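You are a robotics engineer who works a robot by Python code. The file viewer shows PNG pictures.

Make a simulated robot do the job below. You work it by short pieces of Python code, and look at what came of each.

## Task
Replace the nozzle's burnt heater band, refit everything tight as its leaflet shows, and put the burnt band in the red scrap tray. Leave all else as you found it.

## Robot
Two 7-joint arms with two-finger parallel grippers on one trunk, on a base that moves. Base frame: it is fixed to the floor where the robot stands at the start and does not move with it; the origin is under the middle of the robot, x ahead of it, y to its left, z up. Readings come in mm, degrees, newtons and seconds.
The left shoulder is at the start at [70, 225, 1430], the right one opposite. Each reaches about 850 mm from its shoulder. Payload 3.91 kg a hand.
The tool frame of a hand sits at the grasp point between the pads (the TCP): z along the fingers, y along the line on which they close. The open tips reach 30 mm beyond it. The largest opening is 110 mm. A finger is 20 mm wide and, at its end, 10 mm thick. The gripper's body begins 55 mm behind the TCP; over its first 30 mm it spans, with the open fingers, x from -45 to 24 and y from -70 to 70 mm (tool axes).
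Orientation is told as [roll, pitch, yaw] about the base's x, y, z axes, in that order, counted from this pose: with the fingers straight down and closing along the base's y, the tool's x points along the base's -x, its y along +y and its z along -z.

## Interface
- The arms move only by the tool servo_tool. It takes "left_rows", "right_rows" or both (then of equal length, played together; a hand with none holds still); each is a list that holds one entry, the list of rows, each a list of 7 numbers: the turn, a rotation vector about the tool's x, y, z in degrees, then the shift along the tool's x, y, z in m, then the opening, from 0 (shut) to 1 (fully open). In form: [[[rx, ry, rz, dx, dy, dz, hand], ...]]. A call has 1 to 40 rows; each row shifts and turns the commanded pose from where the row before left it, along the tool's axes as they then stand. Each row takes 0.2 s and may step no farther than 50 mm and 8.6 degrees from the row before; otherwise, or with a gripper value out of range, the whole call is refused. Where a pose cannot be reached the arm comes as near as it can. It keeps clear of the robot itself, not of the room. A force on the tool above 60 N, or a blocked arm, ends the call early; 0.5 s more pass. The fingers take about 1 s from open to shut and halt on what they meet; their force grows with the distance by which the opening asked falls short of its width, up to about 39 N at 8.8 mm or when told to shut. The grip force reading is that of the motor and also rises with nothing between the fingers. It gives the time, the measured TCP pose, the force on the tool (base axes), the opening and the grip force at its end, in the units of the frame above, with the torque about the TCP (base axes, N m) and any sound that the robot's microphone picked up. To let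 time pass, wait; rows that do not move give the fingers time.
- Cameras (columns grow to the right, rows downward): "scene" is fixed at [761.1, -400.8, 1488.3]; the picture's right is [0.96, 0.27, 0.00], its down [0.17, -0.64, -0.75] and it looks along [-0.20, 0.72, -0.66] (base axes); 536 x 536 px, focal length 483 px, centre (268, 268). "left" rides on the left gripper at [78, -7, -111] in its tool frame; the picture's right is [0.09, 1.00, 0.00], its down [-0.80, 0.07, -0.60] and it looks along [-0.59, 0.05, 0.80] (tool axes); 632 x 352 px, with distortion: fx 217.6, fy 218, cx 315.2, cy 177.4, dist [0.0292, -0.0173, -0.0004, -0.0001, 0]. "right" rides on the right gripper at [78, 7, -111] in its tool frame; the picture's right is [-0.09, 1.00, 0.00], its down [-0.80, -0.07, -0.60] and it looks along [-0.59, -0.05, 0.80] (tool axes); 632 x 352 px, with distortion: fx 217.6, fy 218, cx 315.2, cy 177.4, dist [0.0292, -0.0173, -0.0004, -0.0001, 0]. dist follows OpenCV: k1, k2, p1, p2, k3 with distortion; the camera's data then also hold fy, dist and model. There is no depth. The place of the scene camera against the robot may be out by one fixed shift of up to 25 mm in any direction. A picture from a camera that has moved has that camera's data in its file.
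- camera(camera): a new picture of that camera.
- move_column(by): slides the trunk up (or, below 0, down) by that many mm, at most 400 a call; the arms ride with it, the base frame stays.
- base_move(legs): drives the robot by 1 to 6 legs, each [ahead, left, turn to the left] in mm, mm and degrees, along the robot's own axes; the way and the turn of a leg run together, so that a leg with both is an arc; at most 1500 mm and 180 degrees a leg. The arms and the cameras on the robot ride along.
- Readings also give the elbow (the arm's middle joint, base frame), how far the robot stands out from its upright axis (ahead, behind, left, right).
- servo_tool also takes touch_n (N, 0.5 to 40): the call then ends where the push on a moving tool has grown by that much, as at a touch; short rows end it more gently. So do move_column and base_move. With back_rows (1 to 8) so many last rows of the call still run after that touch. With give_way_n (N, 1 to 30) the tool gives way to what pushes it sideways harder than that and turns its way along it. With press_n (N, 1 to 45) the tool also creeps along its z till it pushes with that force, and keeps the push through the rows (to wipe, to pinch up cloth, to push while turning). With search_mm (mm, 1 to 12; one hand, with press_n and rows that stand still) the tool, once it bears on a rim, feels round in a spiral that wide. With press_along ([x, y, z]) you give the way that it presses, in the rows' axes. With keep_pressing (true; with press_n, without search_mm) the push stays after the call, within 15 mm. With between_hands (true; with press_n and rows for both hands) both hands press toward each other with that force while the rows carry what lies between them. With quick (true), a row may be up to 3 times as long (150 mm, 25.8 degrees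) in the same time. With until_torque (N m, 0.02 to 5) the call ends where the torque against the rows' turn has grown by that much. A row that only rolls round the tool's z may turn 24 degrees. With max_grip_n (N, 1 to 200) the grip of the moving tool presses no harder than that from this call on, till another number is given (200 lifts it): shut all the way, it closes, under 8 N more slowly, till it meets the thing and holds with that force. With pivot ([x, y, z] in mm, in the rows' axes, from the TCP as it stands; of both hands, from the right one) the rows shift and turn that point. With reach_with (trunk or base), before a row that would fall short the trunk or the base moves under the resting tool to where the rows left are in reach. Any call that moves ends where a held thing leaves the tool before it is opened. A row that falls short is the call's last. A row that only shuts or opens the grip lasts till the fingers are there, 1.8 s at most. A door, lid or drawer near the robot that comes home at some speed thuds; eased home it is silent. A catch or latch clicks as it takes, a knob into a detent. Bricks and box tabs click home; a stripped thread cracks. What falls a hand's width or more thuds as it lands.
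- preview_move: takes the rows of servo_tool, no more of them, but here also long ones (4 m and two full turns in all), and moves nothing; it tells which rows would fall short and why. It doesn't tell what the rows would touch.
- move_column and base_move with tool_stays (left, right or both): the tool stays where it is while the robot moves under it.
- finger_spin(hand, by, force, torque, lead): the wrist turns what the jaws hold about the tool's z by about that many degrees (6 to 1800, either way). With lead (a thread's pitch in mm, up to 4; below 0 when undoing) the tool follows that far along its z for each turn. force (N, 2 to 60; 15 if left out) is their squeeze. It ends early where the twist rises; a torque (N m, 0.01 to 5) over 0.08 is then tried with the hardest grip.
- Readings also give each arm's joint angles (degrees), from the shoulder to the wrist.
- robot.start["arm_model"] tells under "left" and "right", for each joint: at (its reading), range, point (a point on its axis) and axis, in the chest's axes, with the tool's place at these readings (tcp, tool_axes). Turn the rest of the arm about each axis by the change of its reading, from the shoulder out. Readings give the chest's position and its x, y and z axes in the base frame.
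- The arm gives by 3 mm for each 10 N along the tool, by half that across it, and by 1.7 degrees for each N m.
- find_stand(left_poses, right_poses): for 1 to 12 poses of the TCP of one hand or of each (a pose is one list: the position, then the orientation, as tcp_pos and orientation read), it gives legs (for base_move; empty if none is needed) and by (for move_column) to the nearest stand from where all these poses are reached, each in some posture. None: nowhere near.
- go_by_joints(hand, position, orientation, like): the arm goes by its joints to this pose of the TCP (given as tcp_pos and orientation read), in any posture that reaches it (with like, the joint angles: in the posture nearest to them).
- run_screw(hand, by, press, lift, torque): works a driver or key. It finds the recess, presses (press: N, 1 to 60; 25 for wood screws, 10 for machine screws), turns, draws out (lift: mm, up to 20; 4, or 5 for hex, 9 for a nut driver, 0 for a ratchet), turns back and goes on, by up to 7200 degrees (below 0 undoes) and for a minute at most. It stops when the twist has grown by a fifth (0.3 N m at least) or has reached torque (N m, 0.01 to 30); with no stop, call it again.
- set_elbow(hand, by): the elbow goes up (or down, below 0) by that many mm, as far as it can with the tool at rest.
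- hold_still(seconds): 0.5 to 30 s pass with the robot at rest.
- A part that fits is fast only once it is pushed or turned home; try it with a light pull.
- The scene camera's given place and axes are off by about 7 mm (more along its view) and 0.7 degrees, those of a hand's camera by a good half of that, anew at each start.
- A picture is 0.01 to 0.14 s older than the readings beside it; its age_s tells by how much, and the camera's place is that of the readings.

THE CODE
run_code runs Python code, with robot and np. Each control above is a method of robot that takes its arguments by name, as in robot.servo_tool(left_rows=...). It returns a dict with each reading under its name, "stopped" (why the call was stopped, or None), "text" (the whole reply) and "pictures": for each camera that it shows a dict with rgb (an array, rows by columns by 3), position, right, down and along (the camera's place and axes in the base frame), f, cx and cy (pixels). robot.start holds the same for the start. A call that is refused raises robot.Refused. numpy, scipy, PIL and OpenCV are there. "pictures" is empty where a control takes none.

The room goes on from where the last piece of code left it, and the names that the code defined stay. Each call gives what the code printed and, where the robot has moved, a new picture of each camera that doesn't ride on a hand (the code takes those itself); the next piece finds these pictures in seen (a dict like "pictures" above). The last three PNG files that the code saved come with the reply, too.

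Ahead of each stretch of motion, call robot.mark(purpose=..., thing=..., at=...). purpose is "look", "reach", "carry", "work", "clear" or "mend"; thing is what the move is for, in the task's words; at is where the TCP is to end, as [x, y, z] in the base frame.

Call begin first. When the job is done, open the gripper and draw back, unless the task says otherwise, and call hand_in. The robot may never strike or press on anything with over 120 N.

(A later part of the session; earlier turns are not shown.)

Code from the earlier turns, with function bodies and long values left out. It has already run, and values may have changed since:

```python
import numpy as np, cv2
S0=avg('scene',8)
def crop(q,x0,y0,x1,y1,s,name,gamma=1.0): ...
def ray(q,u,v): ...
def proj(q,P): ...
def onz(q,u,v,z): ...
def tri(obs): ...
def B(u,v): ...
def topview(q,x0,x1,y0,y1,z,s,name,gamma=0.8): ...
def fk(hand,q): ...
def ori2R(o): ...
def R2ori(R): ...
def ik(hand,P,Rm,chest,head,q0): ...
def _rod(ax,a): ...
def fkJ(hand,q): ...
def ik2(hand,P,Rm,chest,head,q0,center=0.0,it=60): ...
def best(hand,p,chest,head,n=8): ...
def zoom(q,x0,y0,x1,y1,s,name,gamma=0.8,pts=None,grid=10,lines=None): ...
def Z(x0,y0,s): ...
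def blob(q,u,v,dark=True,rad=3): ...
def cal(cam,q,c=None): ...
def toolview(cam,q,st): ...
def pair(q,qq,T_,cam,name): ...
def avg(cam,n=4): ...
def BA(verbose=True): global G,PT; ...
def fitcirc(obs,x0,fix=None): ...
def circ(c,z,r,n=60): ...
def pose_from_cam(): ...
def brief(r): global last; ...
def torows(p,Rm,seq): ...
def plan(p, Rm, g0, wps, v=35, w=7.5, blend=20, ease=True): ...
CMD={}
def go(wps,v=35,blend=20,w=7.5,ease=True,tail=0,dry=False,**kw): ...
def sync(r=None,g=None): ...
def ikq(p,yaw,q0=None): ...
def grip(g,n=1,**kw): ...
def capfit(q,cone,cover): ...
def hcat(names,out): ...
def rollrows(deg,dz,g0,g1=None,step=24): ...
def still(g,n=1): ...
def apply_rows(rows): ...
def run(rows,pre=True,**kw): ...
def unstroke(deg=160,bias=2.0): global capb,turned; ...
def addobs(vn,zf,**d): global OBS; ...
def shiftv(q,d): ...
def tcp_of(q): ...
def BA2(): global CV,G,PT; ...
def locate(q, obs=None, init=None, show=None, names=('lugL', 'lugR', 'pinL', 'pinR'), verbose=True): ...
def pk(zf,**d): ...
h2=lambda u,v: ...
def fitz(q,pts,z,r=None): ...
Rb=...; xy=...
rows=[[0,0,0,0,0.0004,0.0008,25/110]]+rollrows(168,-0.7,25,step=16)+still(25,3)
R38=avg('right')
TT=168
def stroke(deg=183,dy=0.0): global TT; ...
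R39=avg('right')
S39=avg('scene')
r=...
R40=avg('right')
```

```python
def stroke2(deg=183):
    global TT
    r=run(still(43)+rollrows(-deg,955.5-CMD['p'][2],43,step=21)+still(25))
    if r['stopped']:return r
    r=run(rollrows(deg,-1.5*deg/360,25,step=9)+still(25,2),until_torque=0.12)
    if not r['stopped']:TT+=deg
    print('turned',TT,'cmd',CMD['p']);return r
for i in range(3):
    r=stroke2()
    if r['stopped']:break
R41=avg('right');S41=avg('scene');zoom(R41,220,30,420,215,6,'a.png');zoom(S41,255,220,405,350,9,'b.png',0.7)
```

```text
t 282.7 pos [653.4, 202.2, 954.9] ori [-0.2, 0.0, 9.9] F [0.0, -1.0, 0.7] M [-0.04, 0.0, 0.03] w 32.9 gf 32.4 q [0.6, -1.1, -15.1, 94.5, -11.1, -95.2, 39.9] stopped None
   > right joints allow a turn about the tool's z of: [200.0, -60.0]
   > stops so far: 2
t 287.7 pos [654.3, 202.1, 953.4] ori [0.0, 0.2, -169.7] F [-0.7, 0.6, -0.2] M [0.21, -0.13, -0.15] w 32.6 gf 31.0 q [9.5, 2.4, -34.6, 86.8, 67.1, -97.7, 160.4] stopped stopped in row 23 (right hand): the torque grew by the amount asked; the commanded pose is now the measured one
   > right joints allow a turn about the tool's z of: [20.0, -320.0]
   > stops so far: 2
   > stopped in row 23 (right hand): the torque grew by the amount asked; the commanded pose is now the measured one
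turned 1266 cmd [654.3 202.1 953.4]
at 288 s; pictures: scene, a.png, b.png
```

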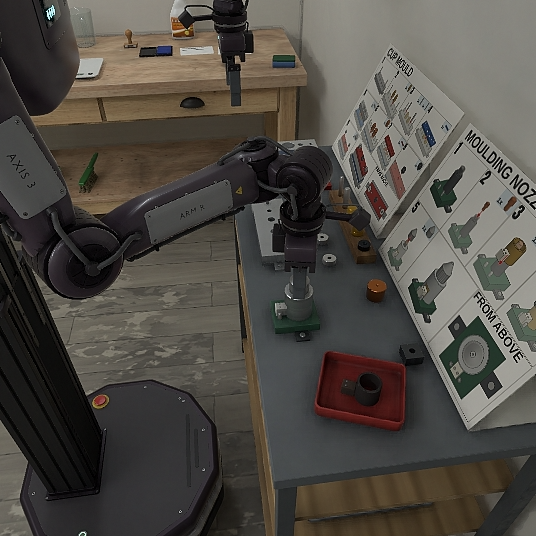

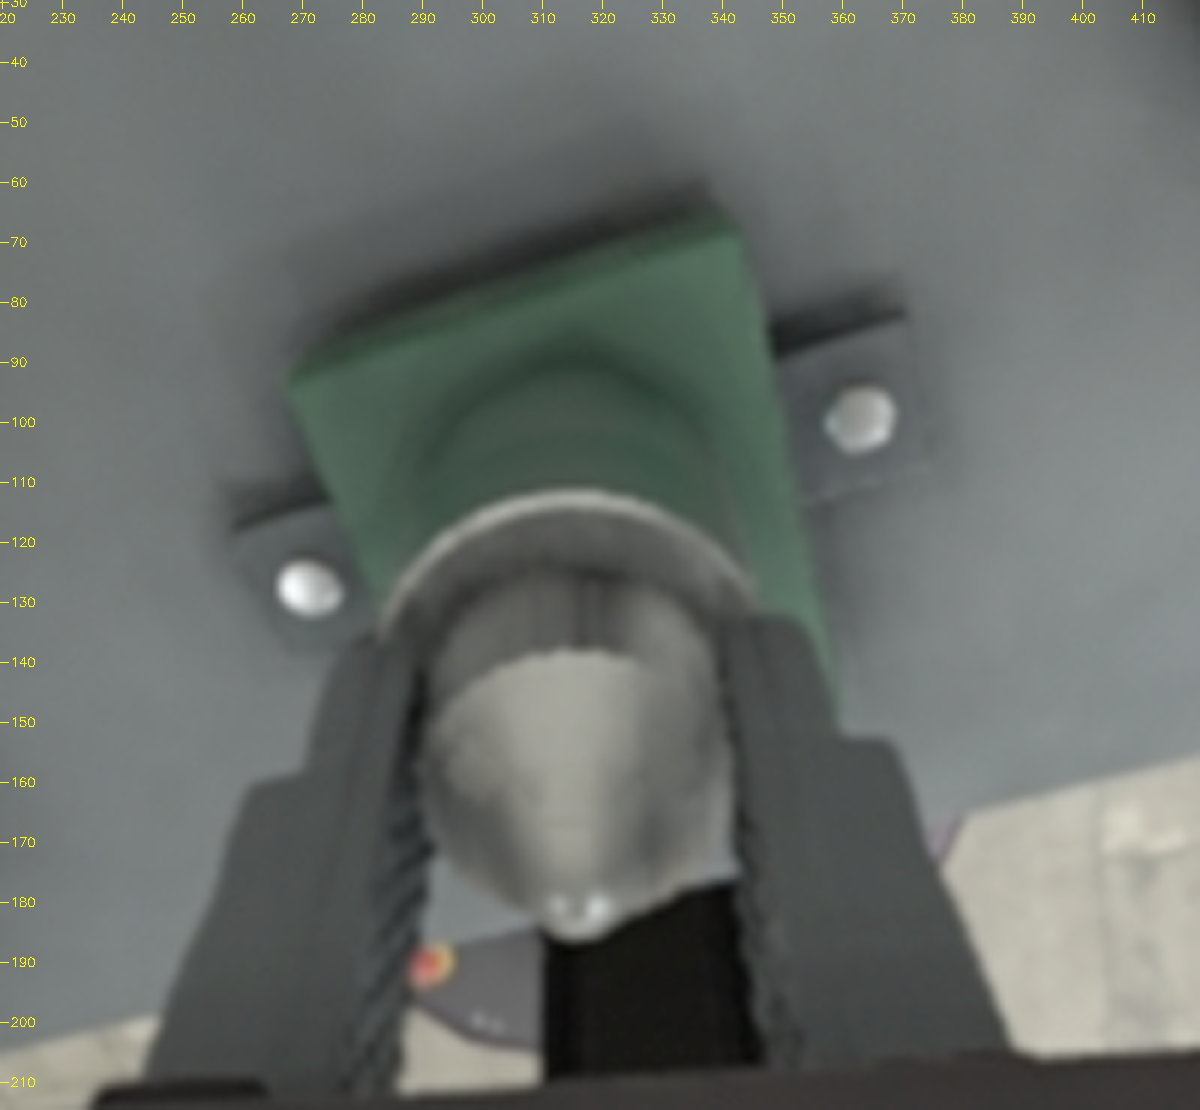

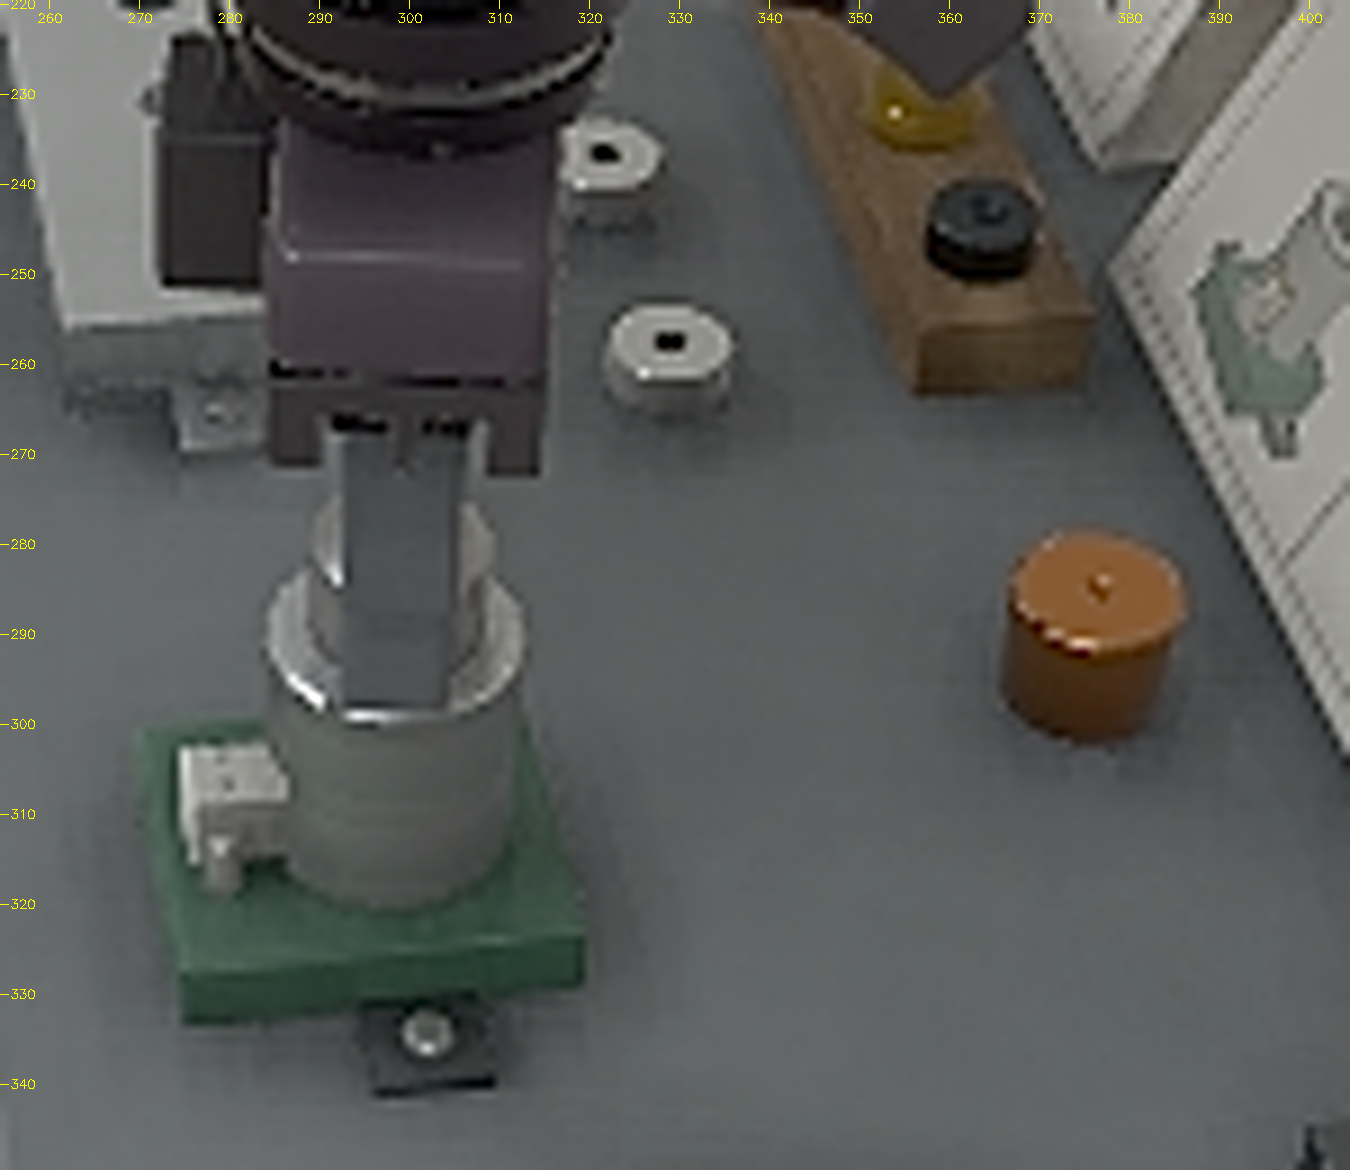

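```python
for i in range(9):
    r=run([[0,0,2.0,0,0,0,0]],pre=True)
    if r['stopped'] or r['right_moment'][2]>=0.42:break
```

```text
t 288.0 pos [654.3, 202.1, 953.4] ori [0.0, 0.2, -170.7] F [-1.6, -0.3, -0.6] M [-0.18, -0.19, 0.2] w 32.6 gf 31.2 q [9.6, 2.4, -34.8, 86.7, 67.6, -97.8, 161.0] stopped None
   > right joints allow a turn about the tool's z of: [20.0, -330.0]
   > stops so far: 2
t 288.5 pos [654.3, 202.1, 953.5] ori [0.1, 0.2, -172.9] F [1.5, -0.7, -0.4] M [0.26, 0.16, 0.21] w 32.6 gf 31.2 q [9.9, 2.5, -35.1, 86.5, 68.7, -98.0, 162.6] stopped None
   > right joints allow a turn about the tool's z of: [20.0, -330.0]
   > stops so far: 2
t 289.0 pos [654.3, 202.1, 953.5] ori [0.2, 0.2, -175.0] F [0.2, -0.6, -0.1] M [0.21, -0.07, 0.23] w 32.6 gf 31.1 q [10.1, 2.5, -35.3, 86.2, 69.6, -98.1, 163.9] stopped None
   > right joints allow a turn about the tool's z of: [20.0, -330.0]
   > stops so far: 2
t 289.4 pos [654.3, 202.1, 953.5] ori [0.1, 0.2, -176.5] F [0.2, -0.8, -1.1] M [-0.21, 0.02, 0.32] w 32.6 gf 31.0 q [10.3, 2.5, -35.5, 86.0, 70.3, -98.2, 164.8] stopped None
   > right joints allow a turn about the tool's z of: [10.0, -330.0]
   > stops so far: 2
t 289.9 pos [654.3, 202.1, 953.5] ori [0.1, 0.0, -178.7] F [1.6, -1.0, 0.0] M [0.22, 0.12, 0.36] w 32.6 gf 31.3 q [10.6, 2.5, -35.8, 85.8, 71.3, -98.4, 166.2] stopped None
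   > right joints allow a turn about the tool's z of: [10.0, -330.0]
   > stops so far: 2
t 290.3 pos [654.3, 202.1, 953.5] ori [0.1, 0.1, 179.5] F [0.1, -2.4, 0.7] M [0.02, 0.04, 0.47] w 32.6 gf 31.5 q [10.8, 2.5, -35.9, 85.5, 72.1, -98.6, 167.4] stopped None
   > right joints allow a turn about the tool's z of: [10.0, -330.0]
   > stops so far: 2
at 290 s; pictures: scene
```

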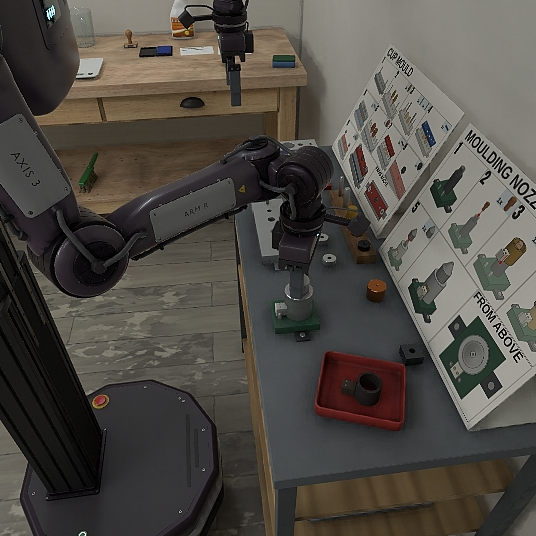

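```python
robot.mark(purpose="clear",thing="nozzle cap",at=[600,150,1035])
grip(56)
yw=R2ori(CMD['R'])[2];print(yw,CMD['p'])
wp=[([*CMD['p'][:2],1010],-155,80),([600,150,1035],-100,110)]
rows=torows(CMD['p'],CMD['R'],plan(CMD['p'],CMD['R'],CMD['g'],wp,v=24,blend=10))
t=robot.preview_move(right_rows=[rows])['text'];print(len(rows),t)
if 'every row' in t:go(wp,v=24,blend=10,tail=1)
S42=avg('scene',6);R42=avg('right');L42=avg('left')
def side(q1,q2,name,*a,**k):
    zoom(q1,*a,'t1.png',**k);zoom(q2,*a,'t2.png',**k);hcat(['t1.png','t2.png'],name)
side(S0,S42,'a.png',262,258,328,345,12,gamma=0.7)
side(S0,S42,'b.png',220,125,480,440,3,grid=0)
crop(R42,0,0,632,352,2,'right.png')
```

```text
t 291.0 pos [654.2, 202.4, 953.9] ori [0.1, 0.1, 178.5] F [0.7, -0.3, -0.3] M [0.0, 0.01, -0.03] w 55.4 gf 0.0 q [11.0, 2.6, -36.2, 85.4, 72.5, -98.8, 168.1] stopped None
   > right_mean force: [-0.17, -0.35, -0.91]
   > right joints allow a turn about the tool's z of: [10.0, -330.0]
   > stops so far: 2
178.2999290107222 [654.3 202.1 953.4]
13 every row is in reach
t 294.0 pos [599.7, 148.4, 1034.9] ori [0.2, 0.1, -99.9] F [0.4, -0.4, 0.6] M [-0.03, 0.02, -0.05] w 110.0 gf 0.0 q [0.5, 19.7, -37.7, 117.1, 47.5, -111.3, 117.3] stopped None
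   > right joints allow a turn about the tool's z of: [60.0, -110.0]
   > stops so far: 2
at 294 s; pictures: scene, a.png, b.png, right.png
```

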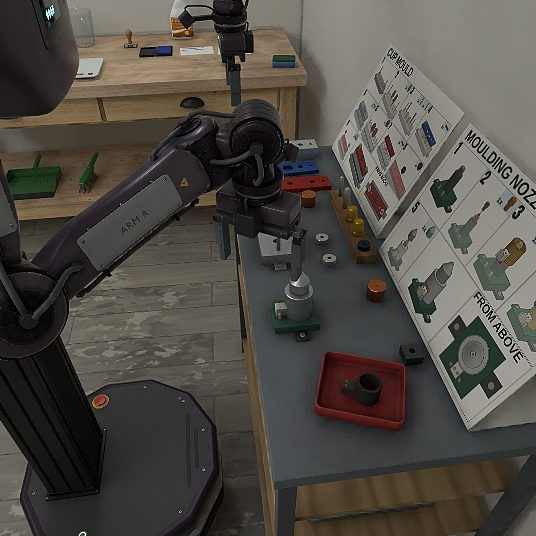

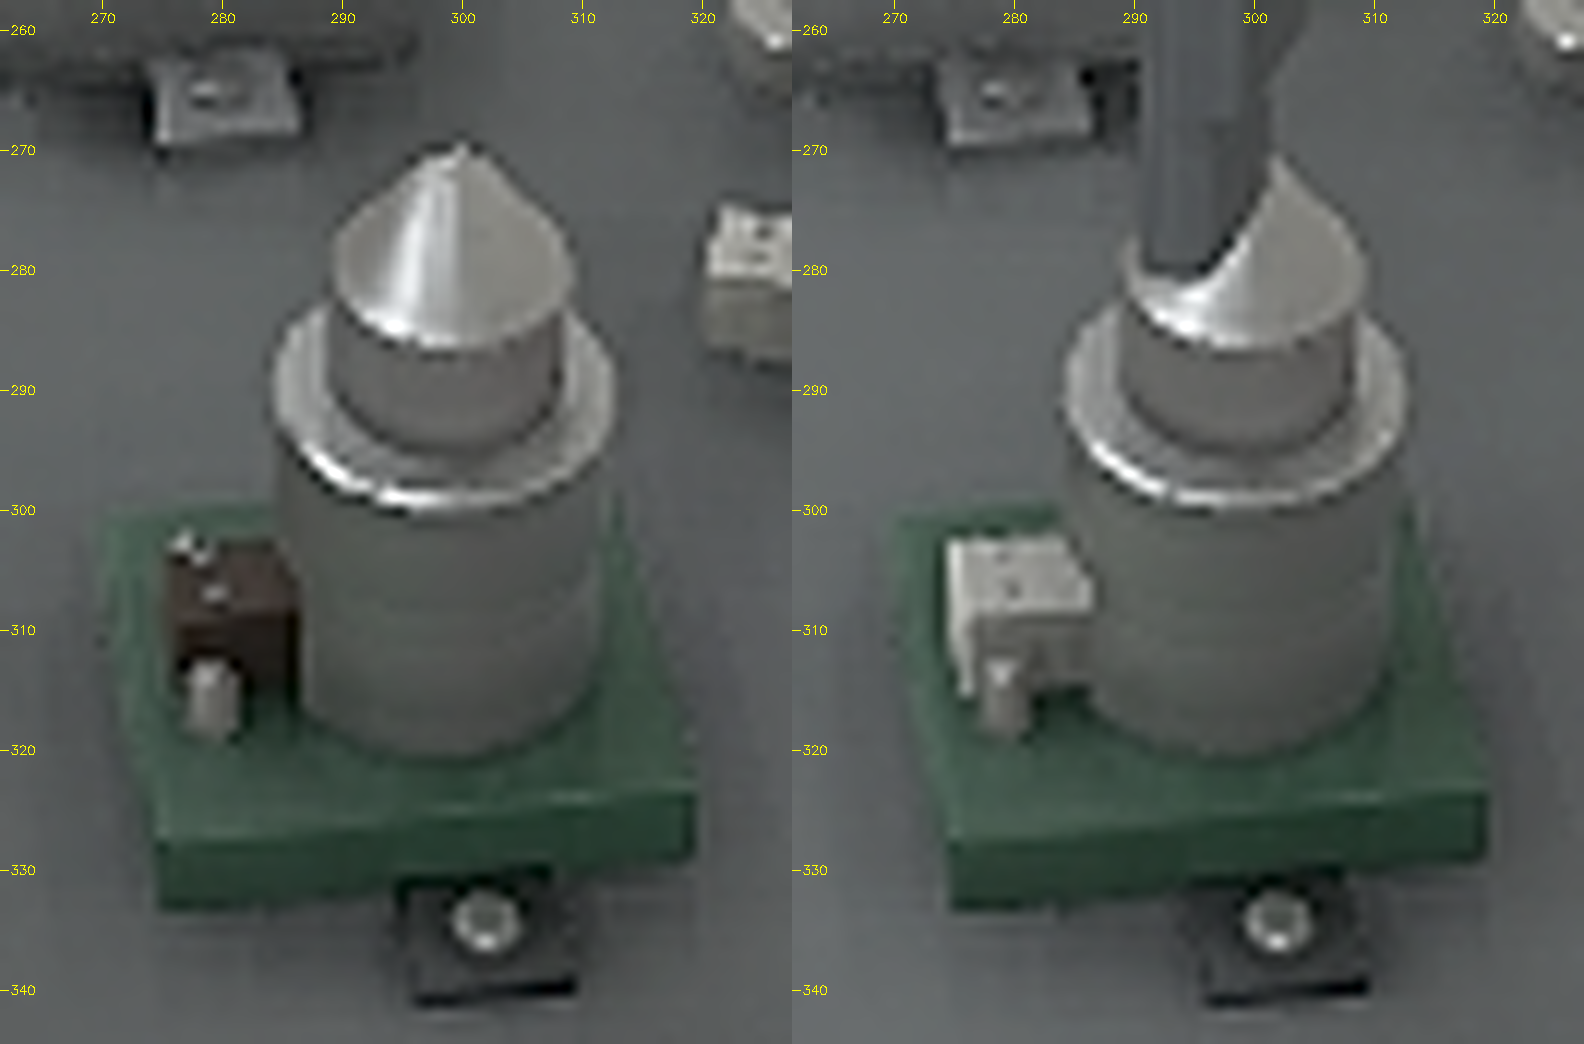

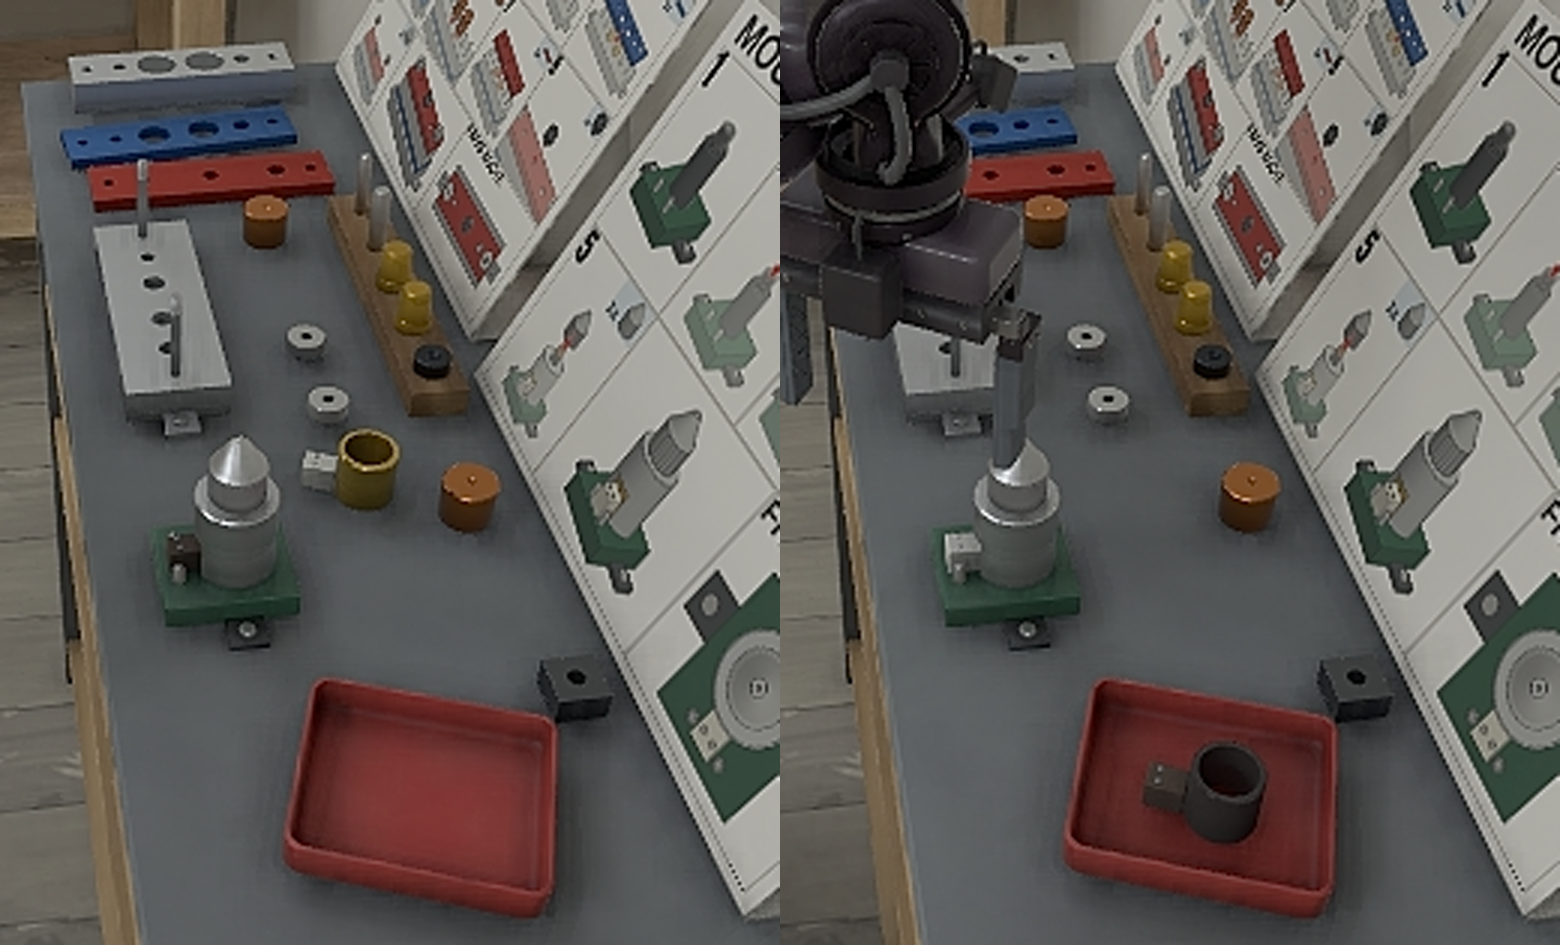

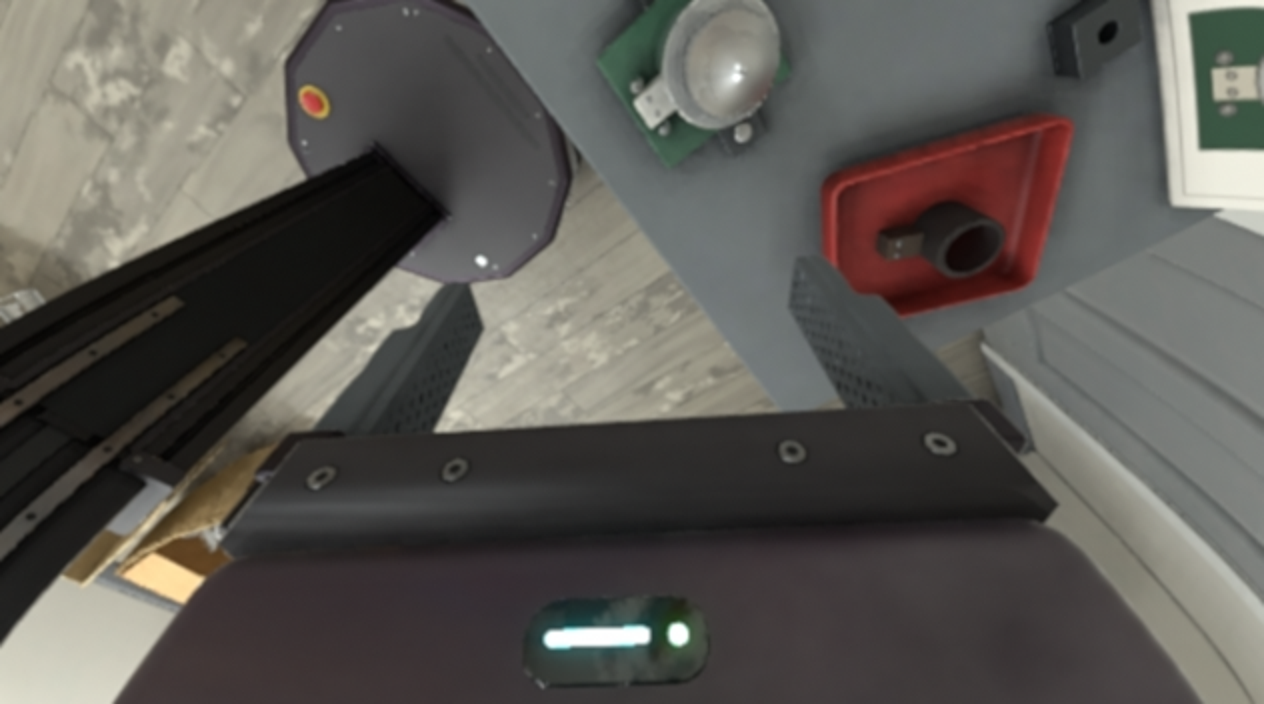

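Request:
hand_in()

```text
Handed in.
```

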